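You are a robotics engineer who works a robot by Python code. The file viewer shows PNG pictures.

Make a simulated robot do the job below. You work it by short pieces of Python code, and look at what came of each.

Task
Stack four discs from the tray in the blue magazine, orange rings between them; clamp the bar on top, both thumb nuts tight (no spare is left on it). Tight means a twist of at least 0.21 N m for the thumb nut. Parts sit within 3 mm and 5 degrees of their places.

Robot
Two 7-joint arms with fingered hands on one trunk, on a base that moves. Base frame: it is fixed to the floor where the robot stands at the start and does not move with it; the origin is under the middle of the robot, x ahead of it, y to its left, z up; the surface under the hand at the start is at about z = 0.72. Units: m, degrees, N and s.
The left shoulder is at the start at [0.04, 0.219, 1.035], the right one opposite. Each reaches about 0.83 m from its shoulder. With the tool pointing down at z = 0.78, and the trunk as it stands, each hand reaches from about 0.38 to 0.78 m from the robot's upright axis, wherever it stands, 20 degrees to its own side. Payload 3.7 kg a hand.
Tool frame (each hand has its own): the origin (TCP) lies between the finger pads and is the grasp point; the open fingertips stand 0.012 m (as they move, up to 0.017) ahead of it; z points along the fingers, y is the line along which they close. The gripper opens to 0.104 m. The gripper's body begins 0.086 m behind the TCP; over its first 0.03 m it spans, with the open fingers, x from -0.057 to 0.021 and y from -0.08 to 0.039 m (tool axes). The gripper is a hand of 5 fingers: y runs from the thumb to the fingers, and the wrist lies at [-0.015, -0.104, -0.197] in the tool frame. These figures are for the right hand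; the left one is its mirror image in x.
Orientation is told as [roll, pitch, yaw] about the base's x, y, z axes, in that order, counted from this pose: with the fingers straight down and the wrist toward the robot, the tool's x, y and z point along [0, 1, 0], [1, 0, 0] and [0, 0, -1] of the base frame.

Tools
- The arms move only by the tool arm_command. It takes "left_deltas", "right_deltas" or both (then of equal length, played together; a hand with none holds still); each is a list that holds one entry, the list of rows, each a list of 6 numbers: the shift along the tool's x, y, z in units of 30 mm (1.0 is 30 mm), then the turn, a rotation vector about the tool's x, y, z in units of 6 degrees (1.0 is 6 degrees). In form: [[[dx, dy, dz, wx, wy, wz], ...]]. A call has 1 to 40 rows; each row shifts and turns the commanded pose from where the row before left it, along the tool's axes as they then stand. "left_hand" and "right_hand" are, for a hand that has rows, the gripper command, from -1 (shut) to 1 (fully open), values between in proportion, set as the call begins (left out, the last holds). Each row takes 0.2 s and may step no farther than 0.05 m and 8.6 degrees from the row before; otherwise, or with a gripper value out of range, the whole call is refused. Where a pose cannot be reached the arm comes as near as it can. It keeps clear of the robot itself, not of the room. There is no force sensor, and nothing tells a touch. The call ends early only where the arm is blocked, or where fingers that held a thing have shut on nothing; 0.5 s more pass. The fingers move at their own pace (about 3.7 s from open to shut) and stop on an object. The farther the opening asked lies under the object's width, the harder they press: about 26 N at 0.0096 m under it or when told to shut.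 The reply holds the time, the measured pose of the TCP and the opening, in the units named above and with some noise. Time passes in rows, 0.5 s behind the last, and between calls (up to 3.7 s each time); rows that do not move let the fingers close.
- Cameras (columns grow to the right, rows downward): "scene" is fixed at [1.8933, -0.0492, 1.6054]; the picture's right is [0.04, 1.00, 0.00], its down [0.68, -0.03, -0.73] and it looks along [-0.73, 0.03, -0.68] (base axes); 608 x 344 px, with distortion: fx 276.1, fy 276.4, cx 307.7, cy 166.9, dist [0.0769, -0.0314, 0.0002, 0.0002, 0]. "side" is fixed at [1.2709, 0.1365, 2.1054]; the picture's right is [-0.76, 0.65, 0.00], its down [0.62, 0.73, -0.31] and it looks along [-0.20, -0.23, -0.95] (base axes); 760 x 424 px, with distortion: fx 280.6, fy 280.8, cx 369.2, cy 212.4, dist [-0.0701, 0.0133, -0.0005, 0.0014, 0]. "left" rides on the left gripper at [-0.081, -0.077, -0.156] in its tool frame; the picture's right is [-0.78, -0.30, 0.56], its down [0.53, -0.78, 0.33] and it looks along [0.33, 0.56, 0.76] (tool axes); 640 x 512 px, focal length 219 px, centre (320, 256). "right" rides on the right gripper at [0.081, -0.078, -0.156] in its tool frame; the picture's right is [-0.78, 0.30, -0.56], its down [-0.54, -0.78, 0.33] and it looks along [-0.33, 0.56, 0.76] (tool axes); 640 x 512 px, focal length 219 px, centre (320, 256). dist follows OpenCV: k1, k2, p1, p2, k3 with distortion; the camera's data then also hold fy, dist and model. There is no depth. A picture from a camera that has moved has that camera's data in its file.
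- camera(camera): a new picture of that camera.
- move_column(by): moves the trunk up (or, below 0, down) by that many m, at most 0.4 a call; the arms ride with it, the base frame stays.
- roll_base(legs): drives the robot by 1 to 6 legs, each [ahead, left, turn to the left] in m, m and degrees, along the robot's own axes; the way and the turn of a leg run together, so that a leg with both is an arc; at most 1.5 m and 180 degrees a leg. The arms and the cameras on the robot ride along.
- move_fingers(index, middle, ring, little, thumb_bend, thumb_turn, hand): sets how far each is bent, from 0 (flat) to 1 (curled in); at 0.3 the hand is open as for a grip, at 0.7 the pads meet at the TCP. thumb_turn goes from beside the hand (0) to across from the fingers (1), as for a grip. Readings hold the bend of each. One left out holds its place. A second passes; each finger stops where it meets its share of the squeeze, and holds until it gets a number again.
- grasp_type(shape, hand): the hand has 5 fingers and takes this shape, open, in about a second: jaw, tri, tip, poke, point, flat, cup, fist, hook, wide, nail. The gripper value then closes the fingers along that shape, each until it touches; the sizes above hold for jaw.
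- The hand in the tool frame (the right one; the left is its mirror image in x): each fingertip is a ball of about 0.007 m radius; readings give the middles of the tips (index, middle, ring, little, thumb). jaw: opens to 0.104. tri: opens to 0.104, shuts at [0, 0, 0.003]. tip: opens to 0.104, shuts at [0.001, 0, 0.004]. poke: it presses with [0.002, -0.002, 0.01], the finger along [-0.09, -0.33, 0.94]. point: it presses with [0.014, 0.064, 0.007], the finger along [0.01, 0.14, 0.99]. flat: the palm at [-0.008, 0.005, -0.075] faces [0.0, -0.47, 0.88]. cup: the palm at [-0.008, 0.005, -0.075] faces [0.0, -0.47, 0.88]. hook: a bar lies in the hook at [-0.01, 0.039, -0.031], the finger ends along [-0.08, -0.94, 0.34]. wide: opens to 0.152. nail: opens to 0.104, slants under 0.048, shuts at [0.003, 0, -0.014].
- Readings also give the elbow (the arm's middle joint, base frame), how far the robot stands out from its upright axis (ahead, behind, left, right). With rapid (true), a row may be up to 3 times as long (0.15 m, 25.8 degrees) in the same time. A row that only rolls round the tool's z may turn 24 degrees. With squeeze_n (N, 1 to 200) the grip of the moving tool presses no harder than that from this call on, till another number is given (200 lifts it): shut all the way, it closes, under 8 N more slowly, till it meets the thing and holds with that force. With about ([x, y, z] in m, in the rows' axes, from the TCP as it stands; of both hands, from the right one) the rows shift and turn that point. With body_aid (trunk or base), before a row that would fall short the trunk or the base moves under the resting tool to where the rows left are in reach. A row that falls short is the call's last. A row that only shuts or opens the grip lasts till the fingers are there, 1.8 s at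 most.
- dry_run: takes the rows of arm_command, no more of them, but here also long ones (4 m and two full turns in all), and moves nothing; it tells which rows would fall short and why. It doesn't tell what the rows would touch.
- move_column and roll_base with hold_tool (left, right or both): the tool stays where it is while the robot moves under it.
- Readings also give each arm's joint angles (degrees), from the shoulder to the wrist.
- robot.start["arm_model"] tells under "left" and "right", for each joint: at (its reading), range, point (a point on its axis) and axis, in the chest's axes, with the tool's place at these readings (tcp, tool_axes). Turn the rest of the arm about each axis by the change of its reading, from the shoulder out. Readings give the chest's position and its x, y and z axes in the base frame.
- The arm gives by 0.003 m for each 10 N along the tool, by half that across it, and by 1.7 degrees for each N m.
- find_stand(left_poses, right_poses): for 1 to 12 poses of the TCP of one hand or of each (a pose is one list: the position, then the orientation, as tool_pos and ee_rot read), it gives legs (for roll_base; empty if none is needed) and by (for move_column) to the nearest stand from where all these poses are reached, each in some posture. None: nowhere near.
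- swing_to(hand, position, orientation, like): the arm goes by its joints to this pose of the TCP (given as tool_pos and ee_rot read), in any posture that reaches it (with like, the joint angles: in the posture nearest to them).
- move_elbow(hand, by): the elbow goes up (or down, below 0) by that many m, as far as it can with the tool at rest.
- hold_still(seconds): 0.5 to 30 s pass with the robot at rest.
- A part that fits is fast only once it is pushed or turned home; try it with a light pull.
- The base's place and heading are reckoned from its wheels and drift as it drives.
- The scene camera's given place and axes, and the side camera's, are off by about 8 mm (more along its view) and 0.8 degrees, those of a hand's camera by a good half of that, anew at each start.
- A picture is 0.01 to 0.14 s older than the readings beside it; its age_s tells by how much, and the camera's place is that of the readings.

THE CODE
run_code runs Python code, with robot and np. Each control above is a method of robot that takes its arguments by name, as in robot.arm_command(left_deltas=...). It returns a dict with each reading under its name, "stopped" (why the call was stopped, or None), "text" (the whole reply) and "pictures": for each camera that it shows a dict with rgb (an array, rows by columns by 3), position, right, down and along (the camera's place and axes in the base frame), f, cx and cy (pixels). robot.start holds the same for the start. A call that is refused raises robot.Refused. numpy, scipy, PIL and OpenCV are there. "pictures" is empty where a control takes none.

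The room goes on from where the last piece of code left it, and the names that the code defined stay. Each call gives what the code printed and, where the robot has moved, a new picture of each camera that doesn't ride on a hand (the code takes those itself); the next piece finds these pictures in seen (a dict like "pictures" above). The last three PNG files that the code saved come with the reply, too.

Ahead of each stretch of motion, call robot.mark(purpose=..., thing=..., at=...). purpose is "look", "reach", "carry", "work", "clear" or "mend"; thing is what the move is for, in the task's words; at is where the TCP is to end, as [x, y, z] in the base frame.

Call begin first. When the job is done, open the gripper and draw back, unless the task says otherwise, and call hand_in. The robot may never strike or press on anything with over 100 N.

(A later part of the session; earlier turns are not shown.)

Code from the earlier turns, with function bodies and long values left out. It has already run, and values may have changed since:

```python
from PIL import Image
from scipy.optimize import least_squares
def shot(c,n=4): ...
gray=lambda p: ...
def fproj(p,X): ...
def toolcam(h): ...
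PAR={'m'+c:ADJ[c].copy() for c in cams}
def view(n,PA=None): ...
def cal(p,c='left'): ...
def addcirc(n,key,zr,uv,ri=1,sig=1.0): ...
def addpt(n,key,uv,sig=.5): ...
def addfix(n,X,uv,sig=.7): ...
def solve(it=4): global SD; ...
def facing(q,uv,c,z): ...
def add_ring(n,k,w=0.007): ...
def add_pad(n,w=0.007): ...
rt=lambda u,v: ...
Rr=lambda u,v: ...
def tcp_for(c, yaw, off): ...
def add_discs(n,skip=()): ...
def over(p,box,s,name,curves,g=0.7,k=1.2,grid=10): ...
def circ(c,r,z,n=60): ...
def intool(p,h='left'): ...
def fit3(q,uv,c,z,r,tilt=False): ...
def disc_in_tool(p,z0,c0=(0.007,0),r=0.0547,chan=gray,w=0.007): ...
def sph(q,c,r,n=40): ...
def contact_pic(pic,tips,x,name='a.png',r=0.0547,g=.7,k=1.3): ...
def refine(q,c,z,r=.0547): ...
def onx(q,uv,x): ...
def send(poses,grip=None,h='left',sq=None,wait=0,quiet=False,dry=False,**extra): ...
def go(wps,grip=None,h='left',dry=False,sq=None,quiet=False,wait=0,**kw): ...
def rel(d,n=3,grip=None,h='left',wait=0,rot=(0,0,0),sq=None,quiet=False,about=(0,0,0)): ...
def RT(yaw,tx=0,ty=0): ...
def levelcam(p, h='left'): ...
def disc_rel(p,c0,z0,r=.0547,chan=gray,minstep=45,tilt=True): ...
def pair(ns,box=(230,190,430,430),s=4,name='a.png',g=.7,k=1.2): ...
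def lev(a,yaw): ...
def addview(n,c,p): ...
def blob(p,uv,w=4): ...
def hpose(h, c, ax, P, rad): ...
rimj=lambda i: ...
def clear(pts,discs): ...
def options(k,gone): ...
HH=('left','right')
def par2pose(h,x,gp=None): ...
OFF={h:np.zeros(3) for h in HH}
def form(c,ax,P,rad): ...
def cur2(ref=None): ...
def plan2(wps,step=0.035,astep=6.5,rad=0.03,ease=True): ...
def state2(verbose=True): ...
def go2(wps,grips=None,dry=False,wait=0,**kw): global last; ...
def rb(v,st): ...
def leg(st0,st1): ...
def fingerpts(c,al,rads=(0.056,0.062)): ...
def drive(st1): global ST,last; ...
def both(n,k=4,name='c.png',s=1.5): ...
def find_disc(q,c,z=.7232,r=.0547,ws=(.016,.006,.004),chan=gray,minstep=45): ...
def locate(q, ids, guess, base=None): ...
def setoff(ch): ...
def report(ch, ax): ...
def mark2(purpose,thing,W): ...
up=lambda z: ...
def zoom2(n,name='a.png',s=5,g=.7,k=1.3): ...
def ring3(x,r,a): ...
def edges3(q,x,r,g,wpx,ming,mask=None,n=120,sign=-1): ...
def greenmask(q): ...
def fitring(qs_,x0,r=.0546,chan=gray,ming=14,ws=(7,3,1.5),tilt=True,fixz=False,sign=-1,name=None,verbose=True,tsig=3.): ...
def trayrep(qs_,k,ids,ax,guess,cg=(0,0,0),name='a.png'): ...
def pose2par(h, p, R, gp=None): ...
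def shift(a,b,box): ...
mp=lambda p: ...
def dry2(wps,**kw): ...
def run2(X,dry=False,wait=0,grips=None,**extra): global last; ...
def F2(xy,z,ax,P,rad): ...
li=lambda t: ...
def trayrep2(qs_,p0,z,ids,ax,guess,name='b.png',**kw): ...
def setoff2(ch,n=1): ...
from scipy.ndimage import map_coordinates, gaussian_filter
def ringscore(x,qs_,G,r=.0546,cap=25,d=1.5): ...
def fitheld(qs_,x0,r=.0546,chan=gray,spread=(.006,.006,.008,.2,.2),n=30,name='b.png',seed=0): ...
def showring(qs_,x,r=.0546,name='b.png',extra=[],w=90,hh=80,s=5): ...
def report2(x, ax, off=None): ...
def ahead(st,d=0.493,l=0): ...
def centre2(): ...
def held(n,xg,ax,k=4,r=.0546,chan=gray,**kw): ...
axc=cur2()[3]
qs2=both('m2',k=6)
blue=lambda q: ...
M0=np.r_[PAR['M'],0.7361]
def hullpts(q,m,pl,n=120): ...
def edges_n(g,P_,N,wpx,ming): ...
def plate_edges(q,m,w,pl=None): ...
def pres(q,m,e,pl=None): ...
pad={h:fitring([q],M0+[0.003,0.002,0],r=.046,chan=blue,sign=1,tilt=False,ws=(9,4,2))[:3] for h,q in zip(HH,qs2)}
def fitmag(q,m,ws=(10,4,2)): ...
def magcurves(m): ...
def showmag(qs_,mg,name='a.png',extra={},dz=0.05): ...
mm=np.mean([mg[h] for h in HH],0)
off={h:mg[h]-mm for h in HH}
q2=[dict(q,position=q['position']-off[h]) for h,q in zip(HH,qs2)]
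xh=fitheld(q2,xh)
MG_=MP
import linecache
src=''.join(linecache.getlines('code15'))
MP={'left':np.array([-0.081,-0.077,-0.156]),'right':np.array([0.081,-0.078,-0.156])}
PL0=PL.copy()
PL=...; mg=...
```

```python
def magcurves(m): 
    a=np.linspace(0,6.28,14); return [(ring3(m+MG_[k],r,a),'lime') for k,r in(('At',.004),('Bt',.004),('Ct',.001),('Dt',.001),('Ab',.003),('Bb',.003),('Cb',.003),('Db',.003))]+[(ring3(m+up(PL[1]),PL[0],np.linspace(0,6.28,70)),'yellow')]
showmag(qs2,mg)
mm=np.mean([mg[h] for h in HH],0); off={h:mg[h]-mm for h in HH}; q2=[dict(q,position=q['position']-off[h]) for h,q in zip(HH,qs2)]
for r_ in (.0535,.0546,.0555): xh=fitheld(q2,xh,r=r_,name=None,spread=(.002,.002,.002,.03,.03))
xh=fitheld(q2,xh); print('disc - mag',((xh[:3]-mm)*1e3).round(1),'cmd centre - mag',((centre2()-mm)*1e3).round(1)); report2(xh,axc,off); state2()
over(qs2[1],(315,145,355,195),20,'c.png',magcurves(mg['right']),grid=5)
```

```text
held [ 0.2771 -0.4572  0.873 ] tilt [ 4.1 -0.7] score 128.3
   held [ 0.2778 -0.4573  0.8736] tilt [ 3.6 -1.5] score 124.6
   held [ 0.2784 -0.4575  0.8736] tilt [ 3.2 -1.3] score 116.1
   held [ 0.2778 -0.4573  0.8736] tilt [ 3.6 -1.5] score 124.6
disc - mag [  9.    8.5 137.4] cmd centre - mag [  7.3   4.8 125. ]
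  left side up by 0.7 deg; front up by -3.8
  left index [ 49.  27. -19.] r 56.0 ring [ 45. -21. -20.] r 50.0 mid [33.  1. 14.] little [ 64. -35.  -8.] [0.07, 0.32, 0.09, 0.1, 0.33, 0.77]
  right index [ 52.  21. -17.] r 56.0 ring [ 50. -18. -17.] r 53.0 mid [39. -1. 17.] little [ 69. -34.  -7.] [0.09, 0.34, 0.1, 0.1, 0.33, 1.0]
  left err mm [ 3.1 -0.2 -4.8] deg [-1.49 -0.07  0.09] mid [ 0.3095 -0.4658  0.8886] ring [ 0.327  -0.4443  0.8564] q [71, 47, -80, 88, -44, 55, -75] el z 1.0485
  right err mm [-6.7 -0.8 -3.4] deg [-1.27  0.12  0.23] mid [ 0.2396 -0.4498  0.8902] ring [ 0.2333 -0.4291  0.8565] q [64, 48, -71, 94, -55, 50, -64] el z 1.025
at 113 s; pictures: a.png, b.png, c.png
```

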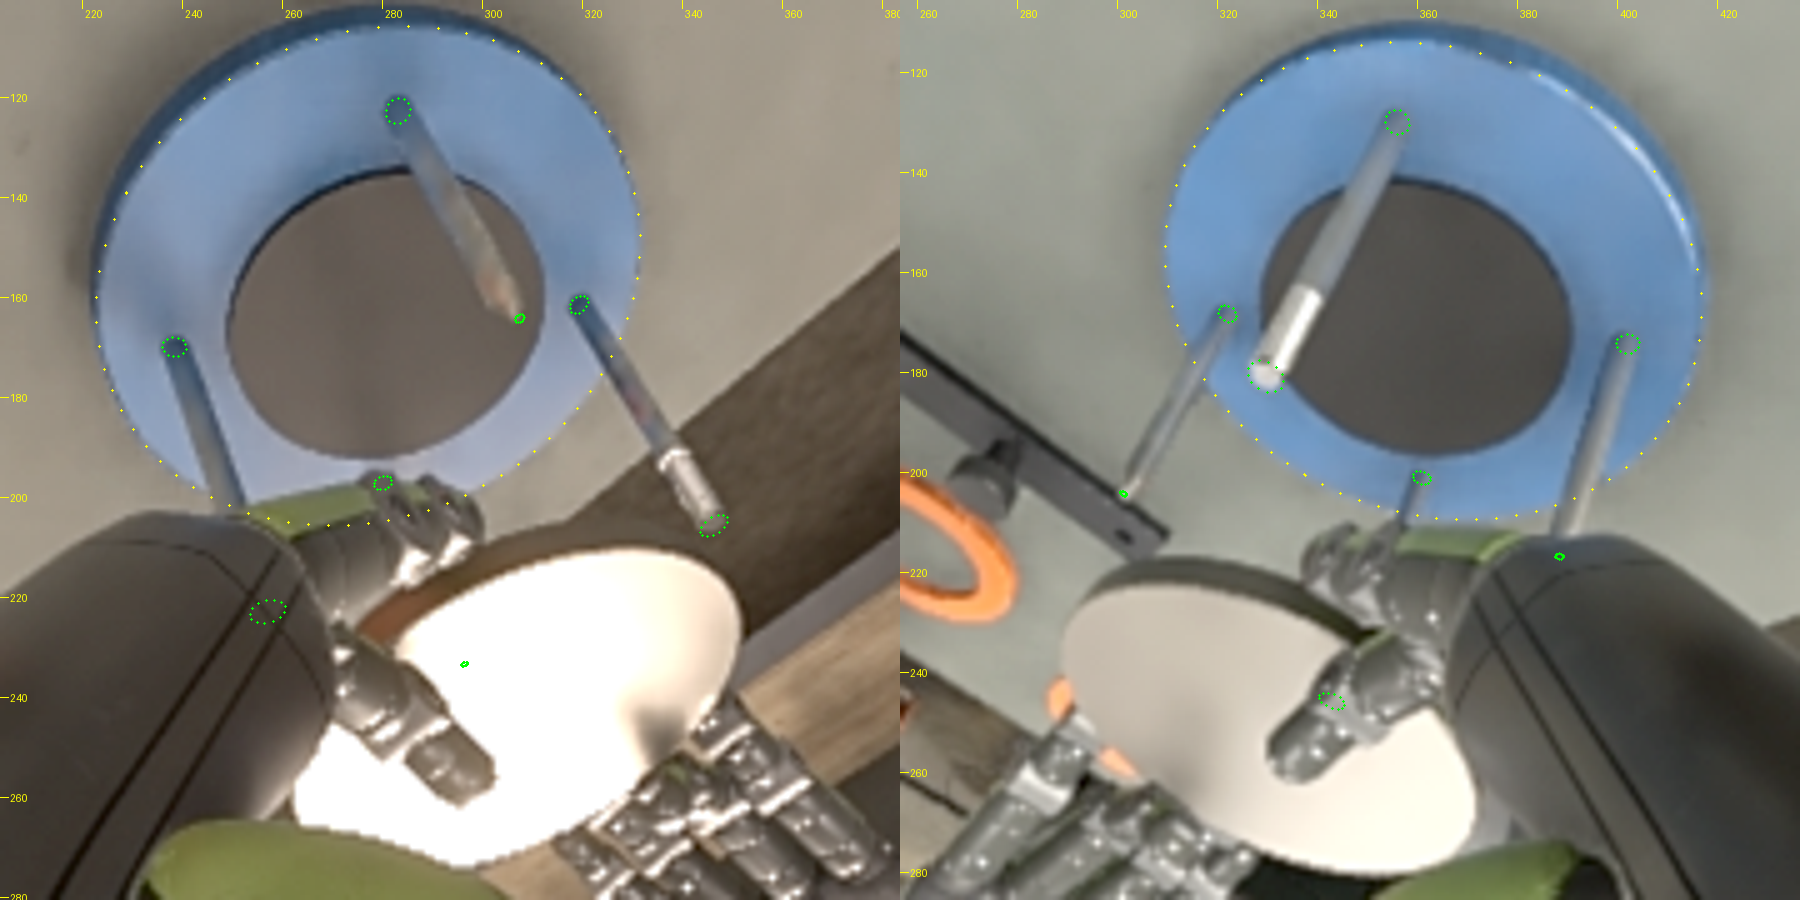

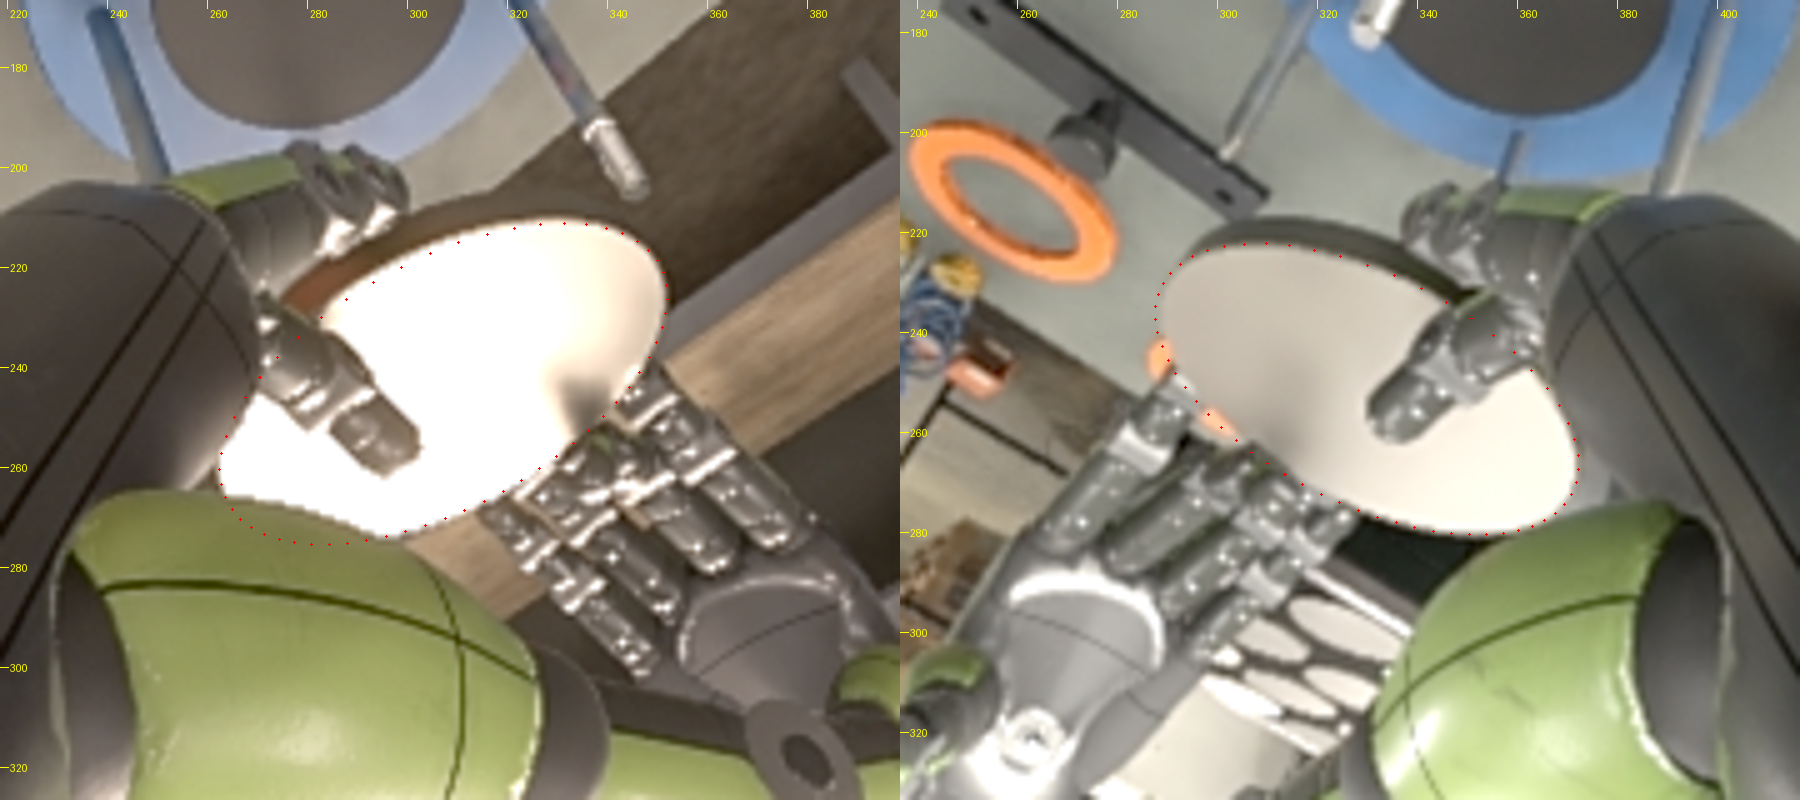

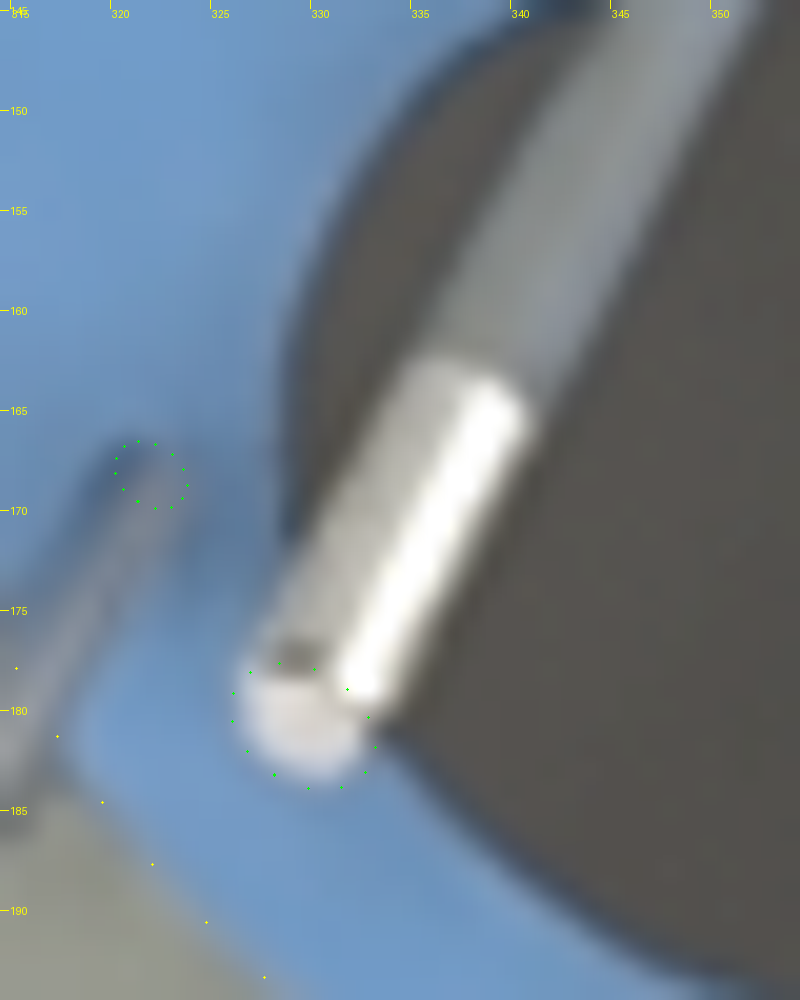

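```python
cu=cur2(); cc=centre2(); u=np.array([np.cos(np.radians(axc)),np.sin(np.radians(axc)),0])
OFF['left']=cu[:3]-cc-.041*u; OFF['right']=cu[6:9]-cc+.041*u; print(OFF)
uD=(MG_['Dt']-MG_['Ct'])*[1,1,0]; uD/=np.linalg.norm(uD); uA=(MG_['At']-MG_['Bt'])*[1,1,0]; uA/=np.linalg.norm(uA); AXM=-11.8
dd=np.array([0.0011,0.0007,0.013])   # disc top centre minus commanded centre
def FM(s,ztop,g=0,P=100,rad=.039): p=mm+s*uD+up(ztop)-dd; return F2(p,p[2],AXM-g,P,rad)
X=[FM(.005,.134,4),FM(.014,.124,9),FM(.020,.112,12),FM(.020,.101,12),FM(.020,.0935,12),FM(.016,.0925,10),FM(.010,.0925,6),FM(.004,.0925,2.5),FM(0,.0925,0)]
def magheld(n,xg,r=.0538,chan=gray,k=3,avg=True,**kw):
    global mm,mg,off
    if avg:
        a_=[(shot('left',1),shot('right',1)) for i in range(5)]
    qs=both(n,k=k,name='c.png'); mg={h:fitmag(q,mm,ws=(8,3,2)) for h,q in zip(HH,qs)}
    mm=np.mean([mg[h] for h in HH],0); off={h:mg[h]-mm for h in HH}; q2=[dict(q,position=q['position']-off[h]) for h,q in zip(HH,qs)]
    x=fitheld(q2,xg,r=r,chan=chan,name=None,**kw); f=lambda d:(np.array([d@uA,d@uD,d[2]])*1e3).round(1)
    print('  part - mag (A,D,z)',f(x[:3]-mm),'cmd centre - mag',f(centre2()-mm)); report2(x,cur2()[3],off); xa=x
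    if avg:
        qa=[dict(q,rgb=np.mean([p[i]['rgb'] for p in a_],0).astype(np.uint8)) for i,q in enumerate(q2)]
        xa=fitheld(qa,x,r=r,chan=chan,name='b.png',spread=(.002,.002,.002,.04,.04)); print('  mean - mag (A,D,z)',f(xa[:3]-mm))
    showmag(q2,{h:mm for h in HH},extra={h:[(ring3(x,r,np.linspace(0,6.28,60)),'red')] for h in HH},dz=max(0,(x[2]-mm[2])*.7))
    return x,xa
if run2(X,dry=True):
    mark2('carry','disc',X[-1]); run2(X)
    xh,xa=magheld('m3',mm+up(.0925))
```

```text
{'left': array([0.0003, 0.0003, 0.0017]), 'right': array([-0.0003, -0.0003, -0.0017])}
9 max step 15.1 5.0 every row is in reach
t 115.2 rows 9 stop None {}
  left err mm [ 4.1  1.5 -5. ] deg [-1.49 -0.22 -0.04] mid [ 0.3006 -0.4663  0.8437] ring [ 0.3178 -0.4434  0.8115] q [66, 44, -79, 84, -46, 53, -79] el z 1.021
  right err mm [-7.  -1.3 -4.3] deg [-1.35  0.14  0.  ] mid [ 0.2324 -0.4611  0.844 ] ring [ 0.2262 -0.4348  0.8102] q [58, 46, -70, 88, -55, 51, -71] el z 1.0015
   mag [ 0.2702 -0.4656  0.7358] 74 0.13
   mag [ 0.2675 -0.4651  0.7361] 75 0.15
   held [ 0.2671 -0.4642  0.8269] tilt [ 2.  -1.5] score 123.2
  part - mag (A,D,z) [-0.9 -1.9 91. ] cmd centre - mag [-1.6  0.3 79.8]
  left side up by 1.1 deg; front up by -2.3
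  left index [ 48.  20. -17.] r 52.0 ring [ 46. -30. -16.] r 55.0 mid [34. -6. 18.] little [ 65. -40.  -3.] [0.07, 0.32, 0.1, 0.1, 0.33, 0.78]
  right index [ 47.  22. -16.] r 52.0 ring [ 46. -22. -17.] r 51.0 mid [34.  1. 18.] little [ 66. -36.  -6.] [0.1, 0.35, 0.11, 0.1, 0.33, 1.0]
   held [ 0.2669 -0.4632  0.8263] tilt [ 1.4 -2.2] score 123.2
  mean - mag (A,D,z) [-0.4 -2.9 90.3]
at 123 s; pictures: scene, side, c.png, b.png, a.png
```

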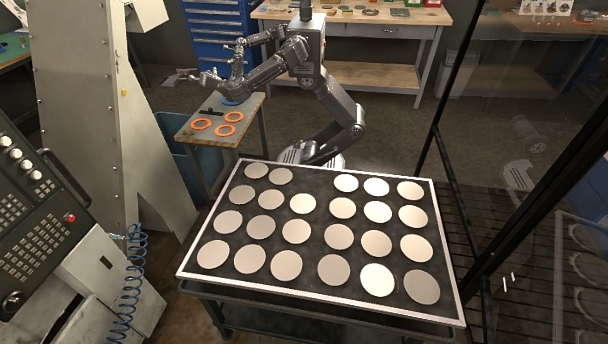

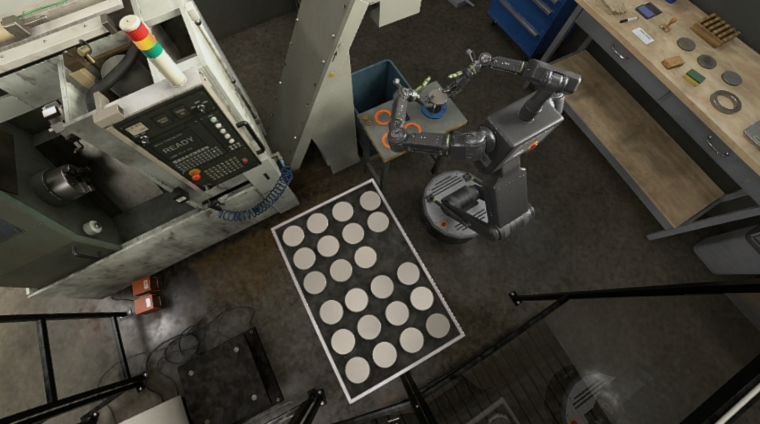

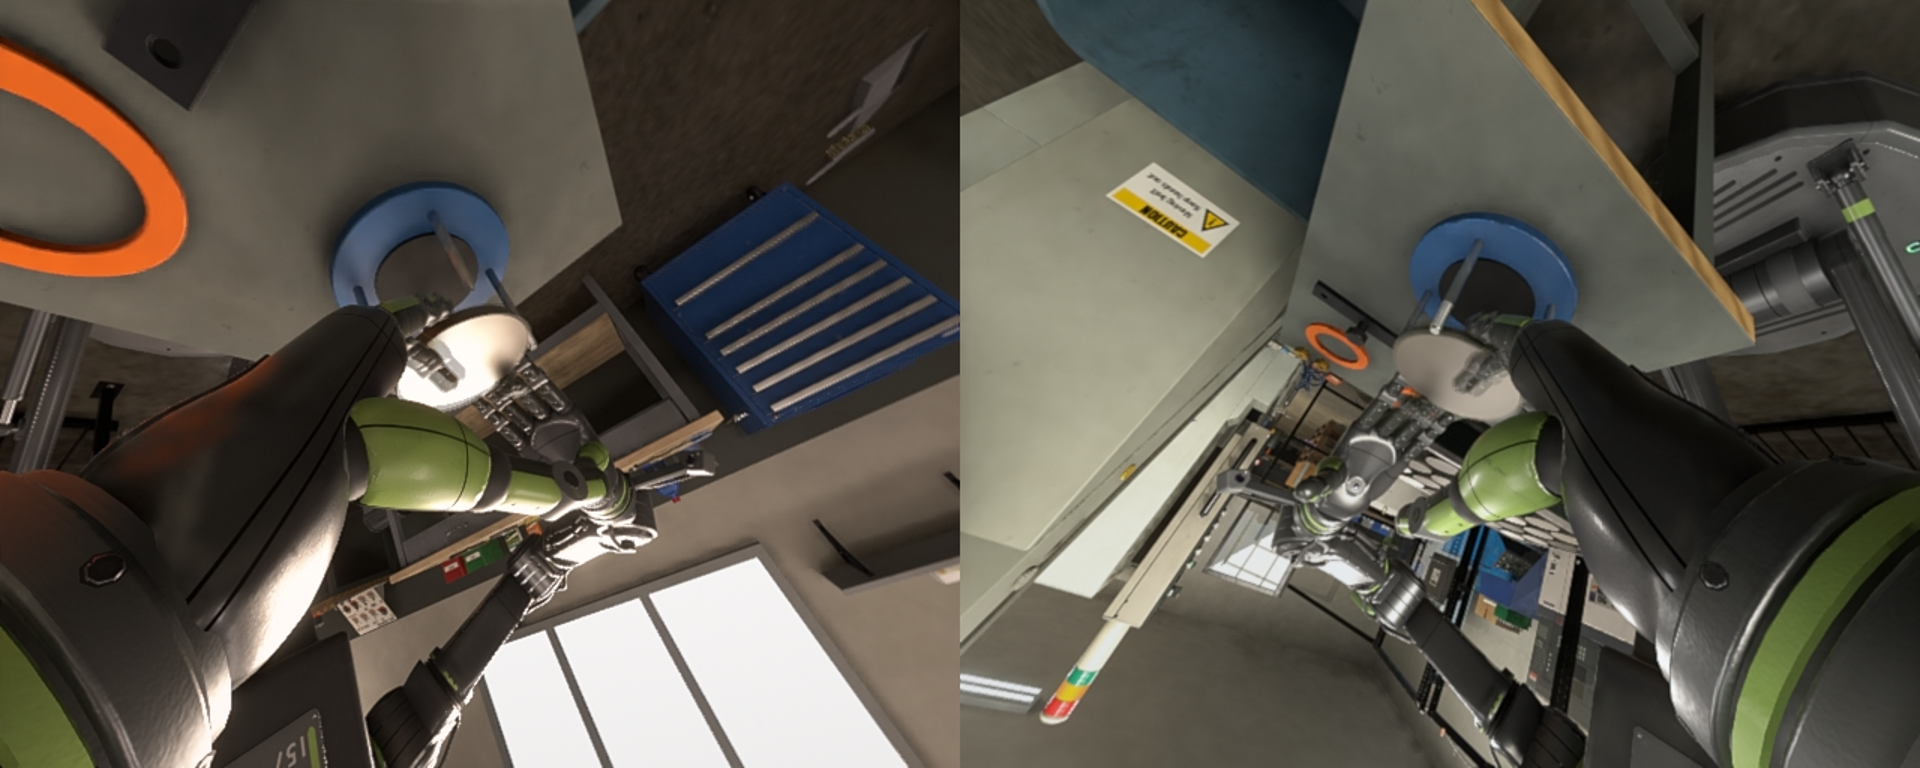

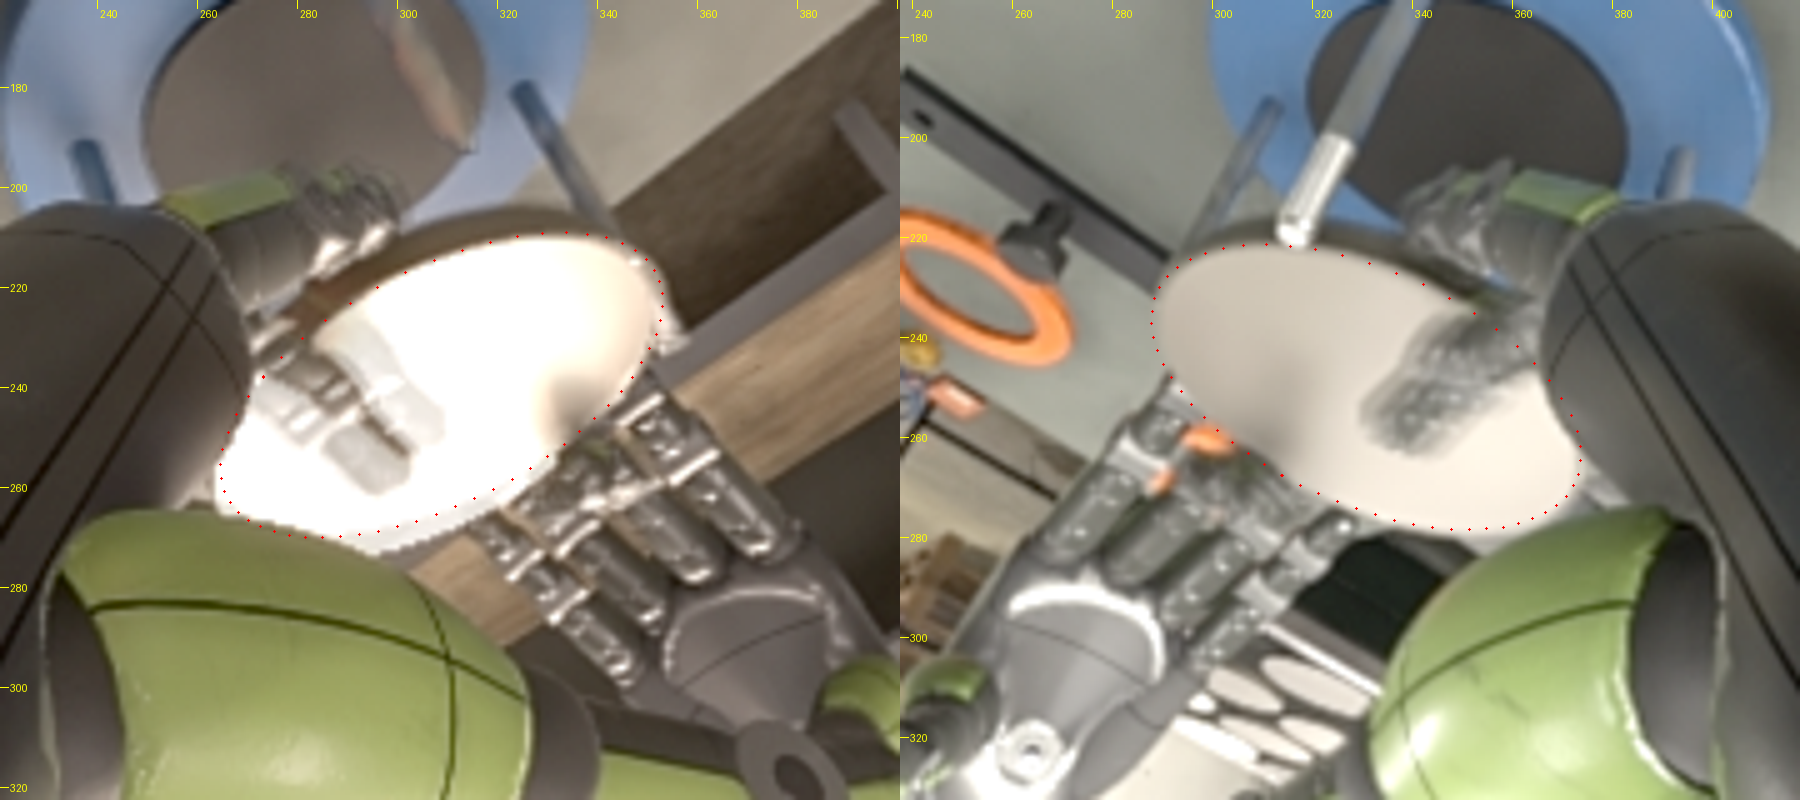

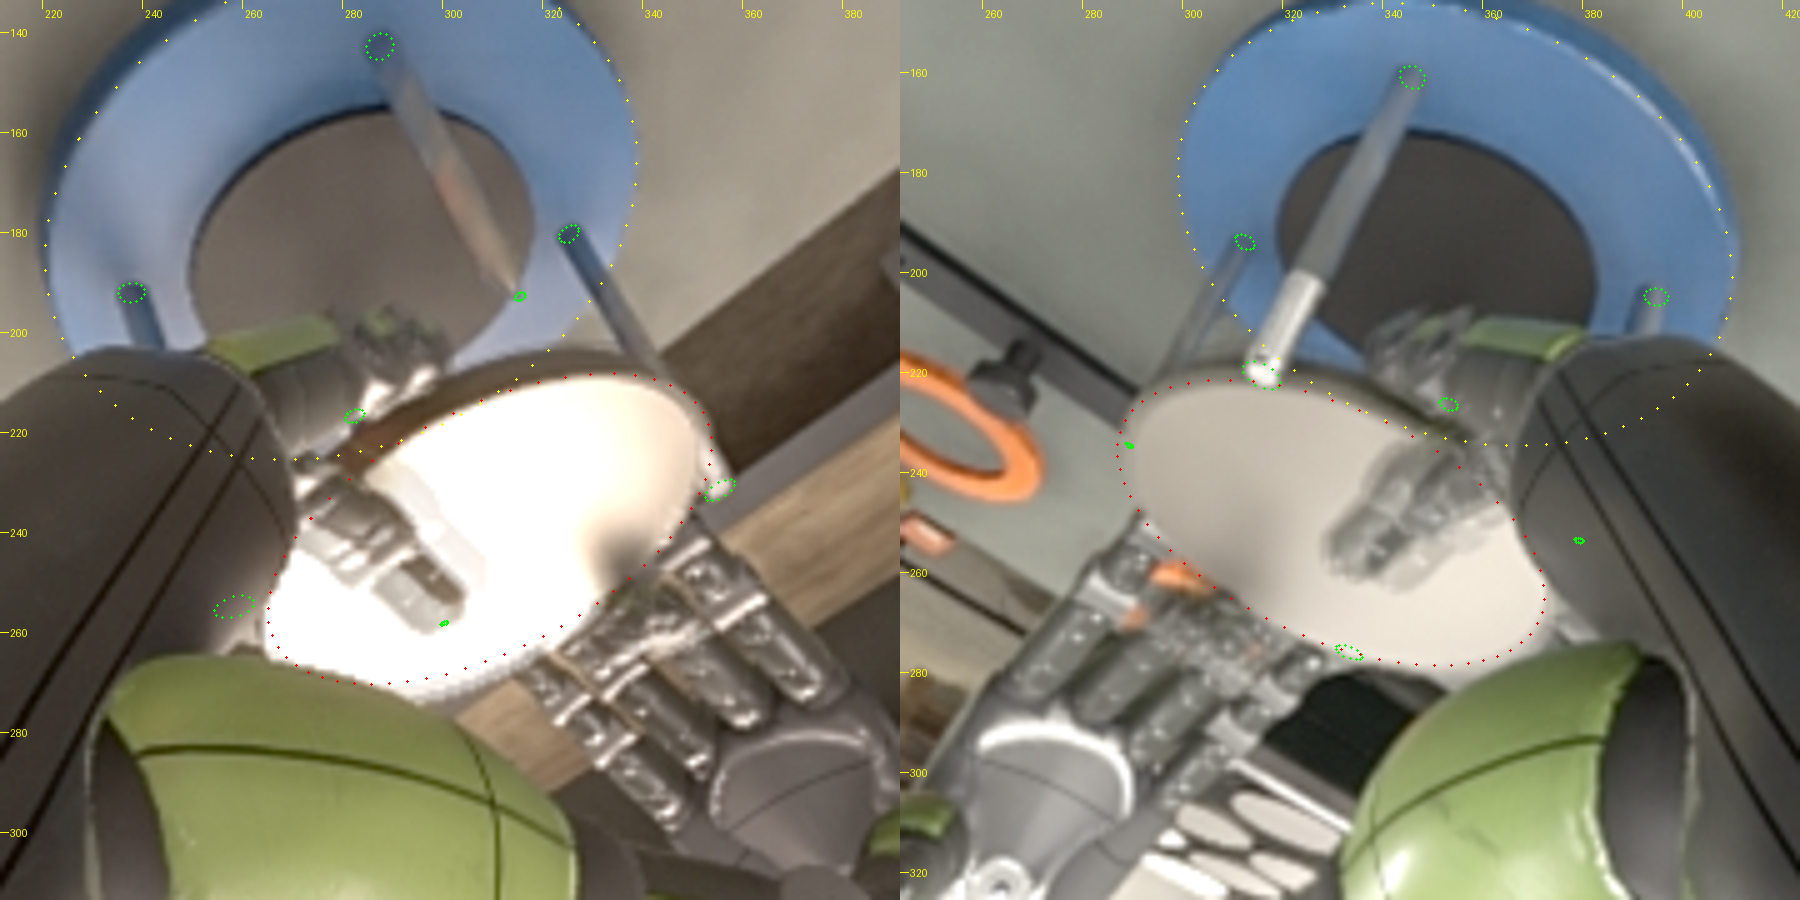

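```python
cc=centre2()+0.002*uD+0.0003*uA
def FC(z,P=100,rad=.039): return F2(cc,mm[2]+z,AXM,P,rad)
X=[FC(z) for z in(.078,.074,.069,.063,.055)]
mark2('carry','disc',FC(.0125)); run2(X)
xh,xa=magheld('m4',mm+up(.066),k=1,avg=False)
ok=abs(xh[2]-mm[2]-.066)<.004 and np.degrees(np.hypot(*xh[3:]))<6 and np.linalg.norm((xh[:3]-mm)[:2])<.003; print(ok)
if ok:
    X=[FC(z) for z in(.047,.035,.024,.017,.0135)]
    if run2(X,dry=True):
        run2(X); xh,xa=magheld('m5',mm+up(.025),k=1,avg=False)
```

```text
t 124.9 rows 5 stop None {}
  left err mm [ 5.8 -2.8 -4.4] deg [-1.34 -0.28  0.23] mid [ 0.3024 -0.4813  0.8124] ring [ 0.3192 -0.458   0.7853] q [63, 42, -79, 80, -46, 54, -83] el z 1.0109
  right err mm [-8.2 -2.3 -0.5] deg [-1.15  0.13 -0.12] mid [ 0.2314 -0.4641  0.8236] ring [ 0.2261 -0.4393  0.7901] q [56, 44, -70, 86, -54, 51, -75] el z 0.9917
   mag [ 0.2706 -0.4661  0.7367] 64 0.13
   mag [ 0.2678 -0.4659  0.7362] 66 0.14
   held [ 0.2683 -0.4656  0.8023] tilt [15.8  1.3] score 102.0
  part - mag (A,D,z) [-0.5 -0.9 65.9] cmd centre - mag [-1.2  1.6 54.5]
  left side up by -4.5 deg; front up by -15.1
  left index [50. 32. -5.] r 59.0 ring [ 48. -13. -18.] r 50.0 mid [34.  5. 15.] little [ 66. -34.  -6.] [0.07, 0.28, 0.08, 0.1, 0.33, 0.76]
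  right index [ 47.  27. -15.] r 54.0 ring [ 44. -13. -20.] r 46.0 mid [37.  1. 19.] little [ 64. -31. -16.] [0.07, 0.34, 0.12, 0.1, 0.33, 1.0]
False
at 125 s; pictures: scene, side, c.png, a.png
```

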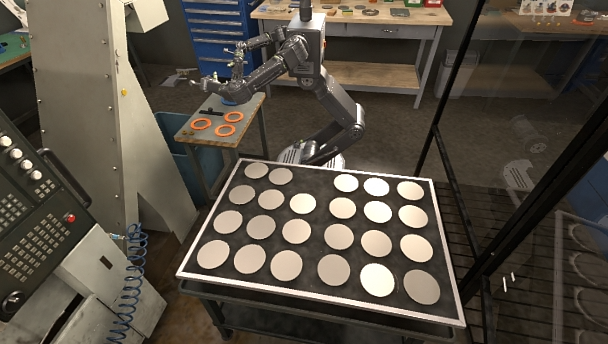

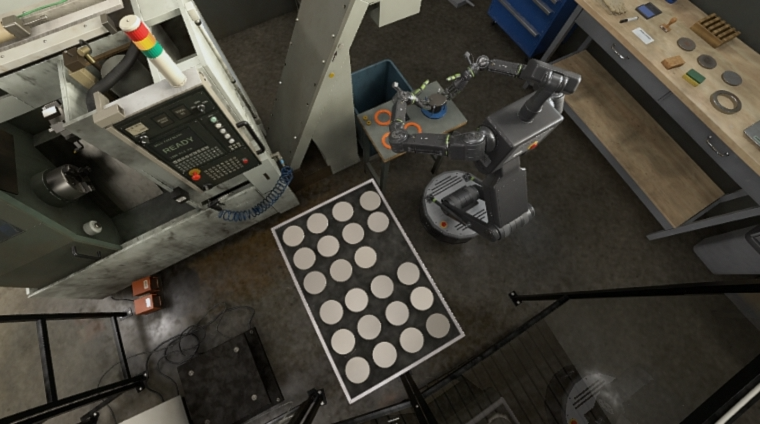

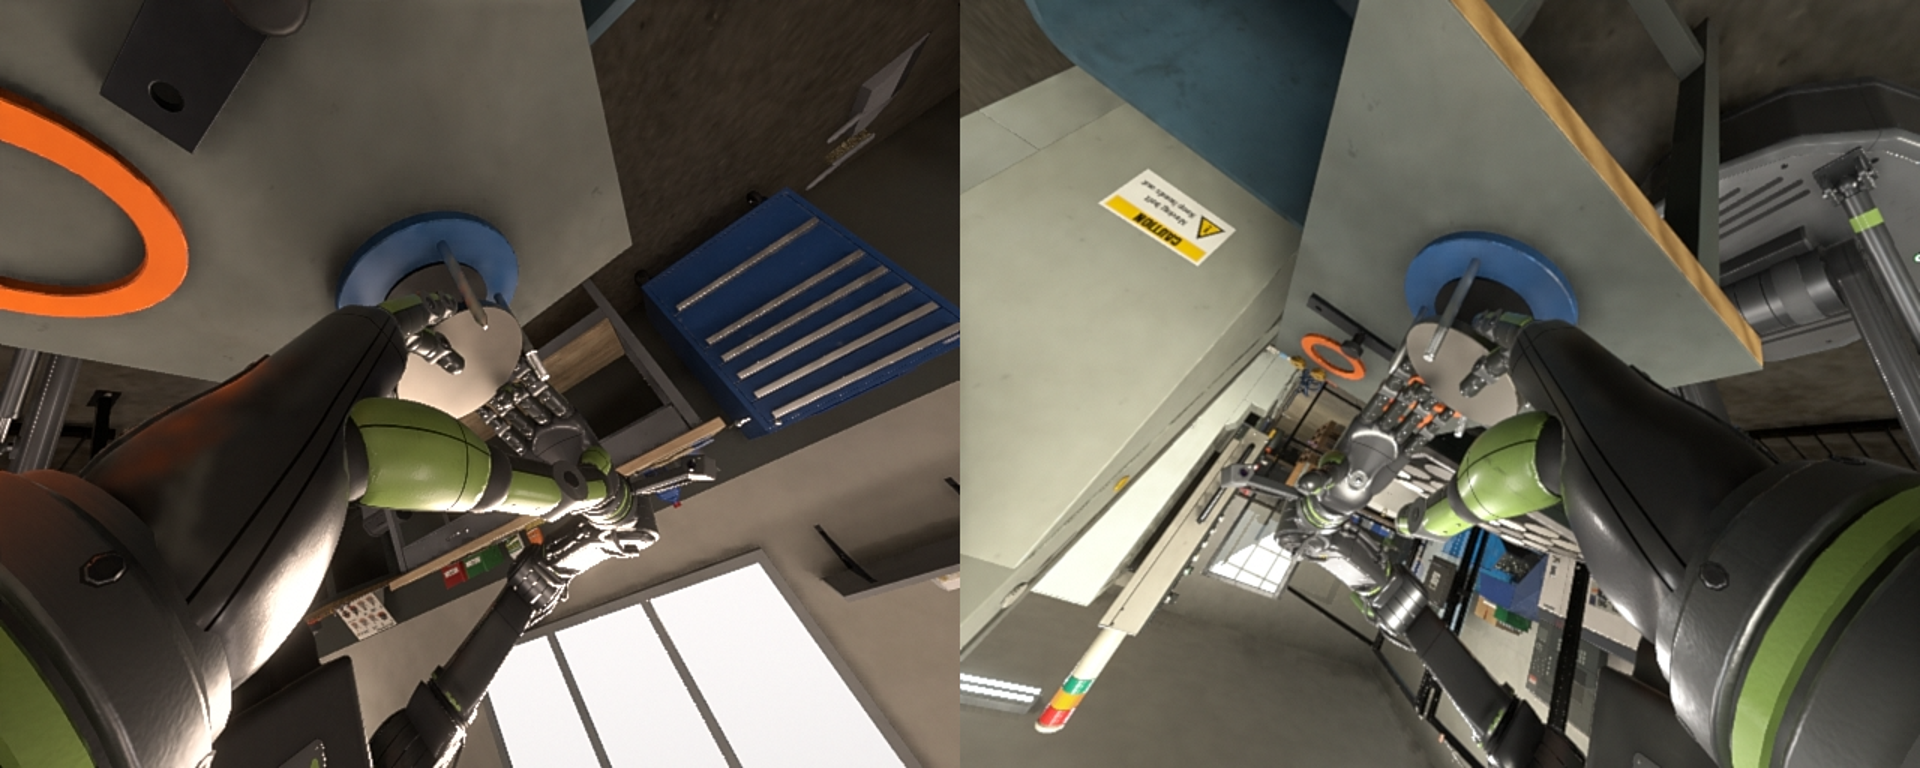

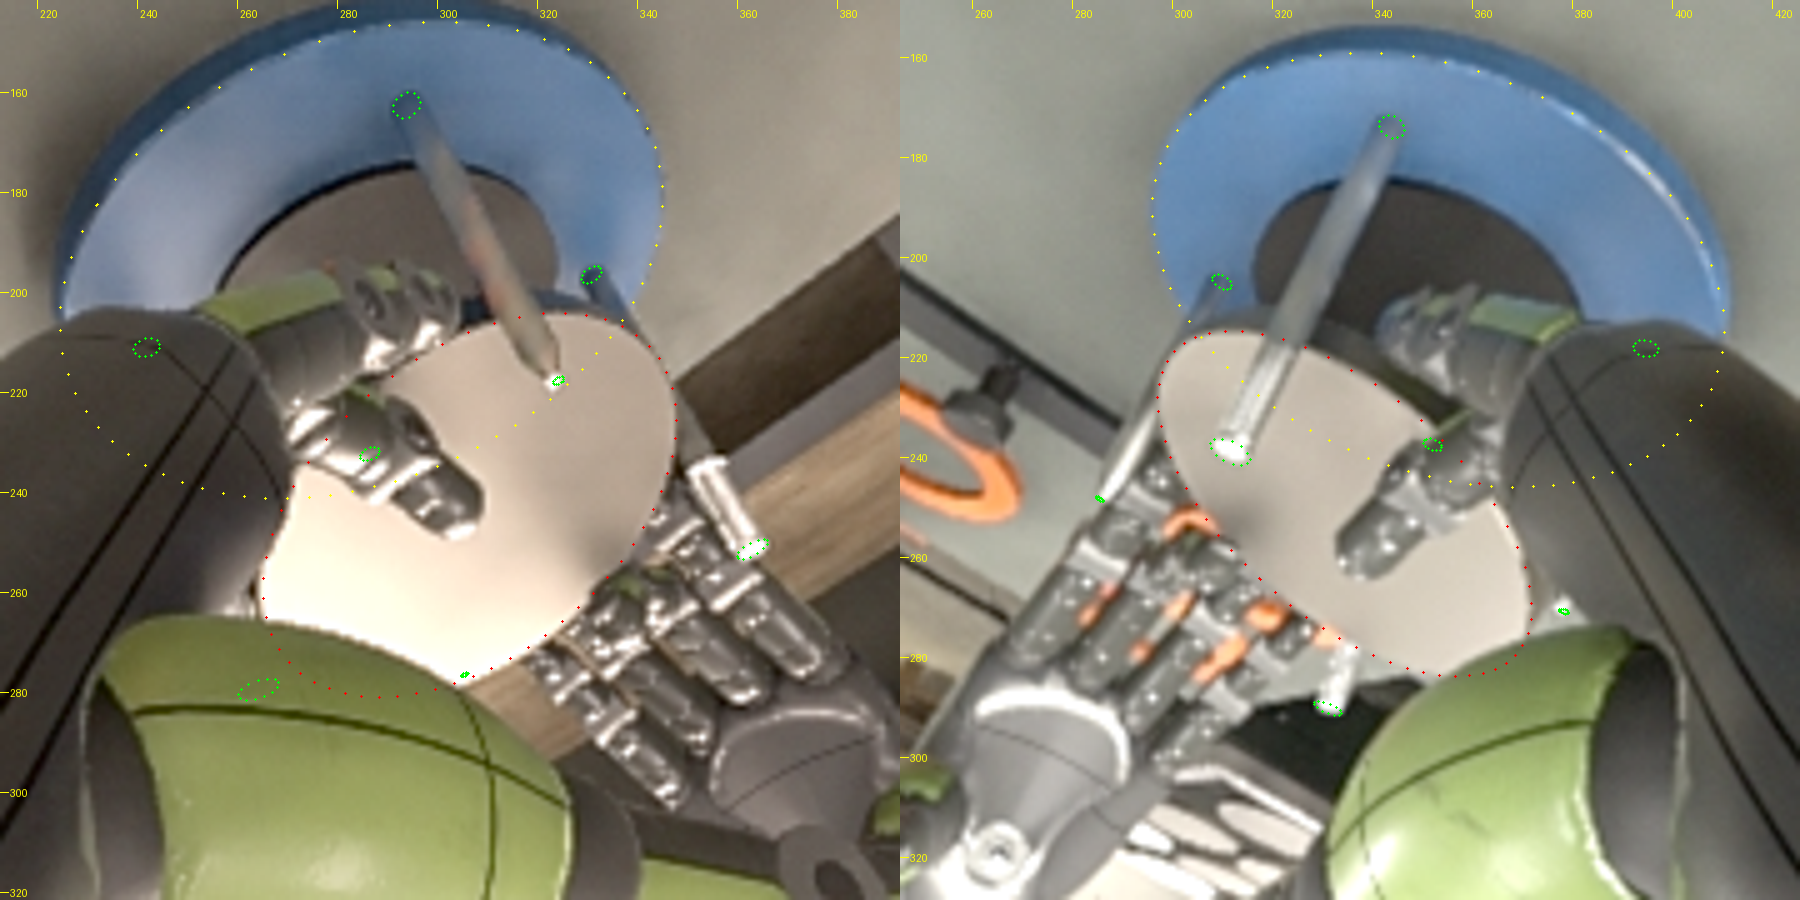

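```python
X=[FC(z) for z in(.050,.042,.032,.023,.017,.0135)]
if run2(X,dry=True):
    run2(X); xh,xa=magheld('m5',np.r_[mm+up(.025),.15,0],k=1,avg=False)
```

```text
6 max step 10.0 0.0 every row is in reach
t 126.7 rows 6 stop None {}
  left err mm [ 6.6 -0.8 -1.9] deg [-1.92 -0.38  0.67] mid [ 0.3005 -0.4807  0.7805] ring [ 0.3206 -0.4518  0.749 ] q [60, 40, -80, 76, -45, 53, -88] el z 0.9954
  right err mm [-10.7  -3.3  -2. ] deg [-1.8   0.28 -0.54] mid [ 0.2274 -0.4748  0.7698] ring [ 0.2234 -0.4388  0.7474] q [52, 42, -70, 81, -55, 50, -80] el z 0.9699
   mag [ 0.2707 -0.4646  0.7367] 52 0.14
   mag [ 0.2662 -0.4659  0.7355] 52 0.11
   held [ 0.2688 -0.4656  0.7612] tilt [14.7 -2.1] score 99.7
  part - mag (A,D,z) [ 0.1  0.4 25.1] cmd centre - mag [-1.   2.6 13.9]
  left side up by -0.9 deg; front up by -14.8
  left index [49. 29. -6.] r 57.0 ring [ 46. -19. -18.] r 50.0 mid [32.  4. 21.] little [ 66. -35.  -8.] [0.08, 0.31, 0.09, 0.1, 0.33, 0.78]
  right index [47. 29. -5.] r 55.0 ring [ 48. -14. -18.] r 50.0 mid [37. 14. 12.] little [ 67. -30. -12.] [0.12, 0.28, 0.11, 0.1, 0.33, 1.0]
at 127 s; pictures: scene, side, c.png, a.png
```

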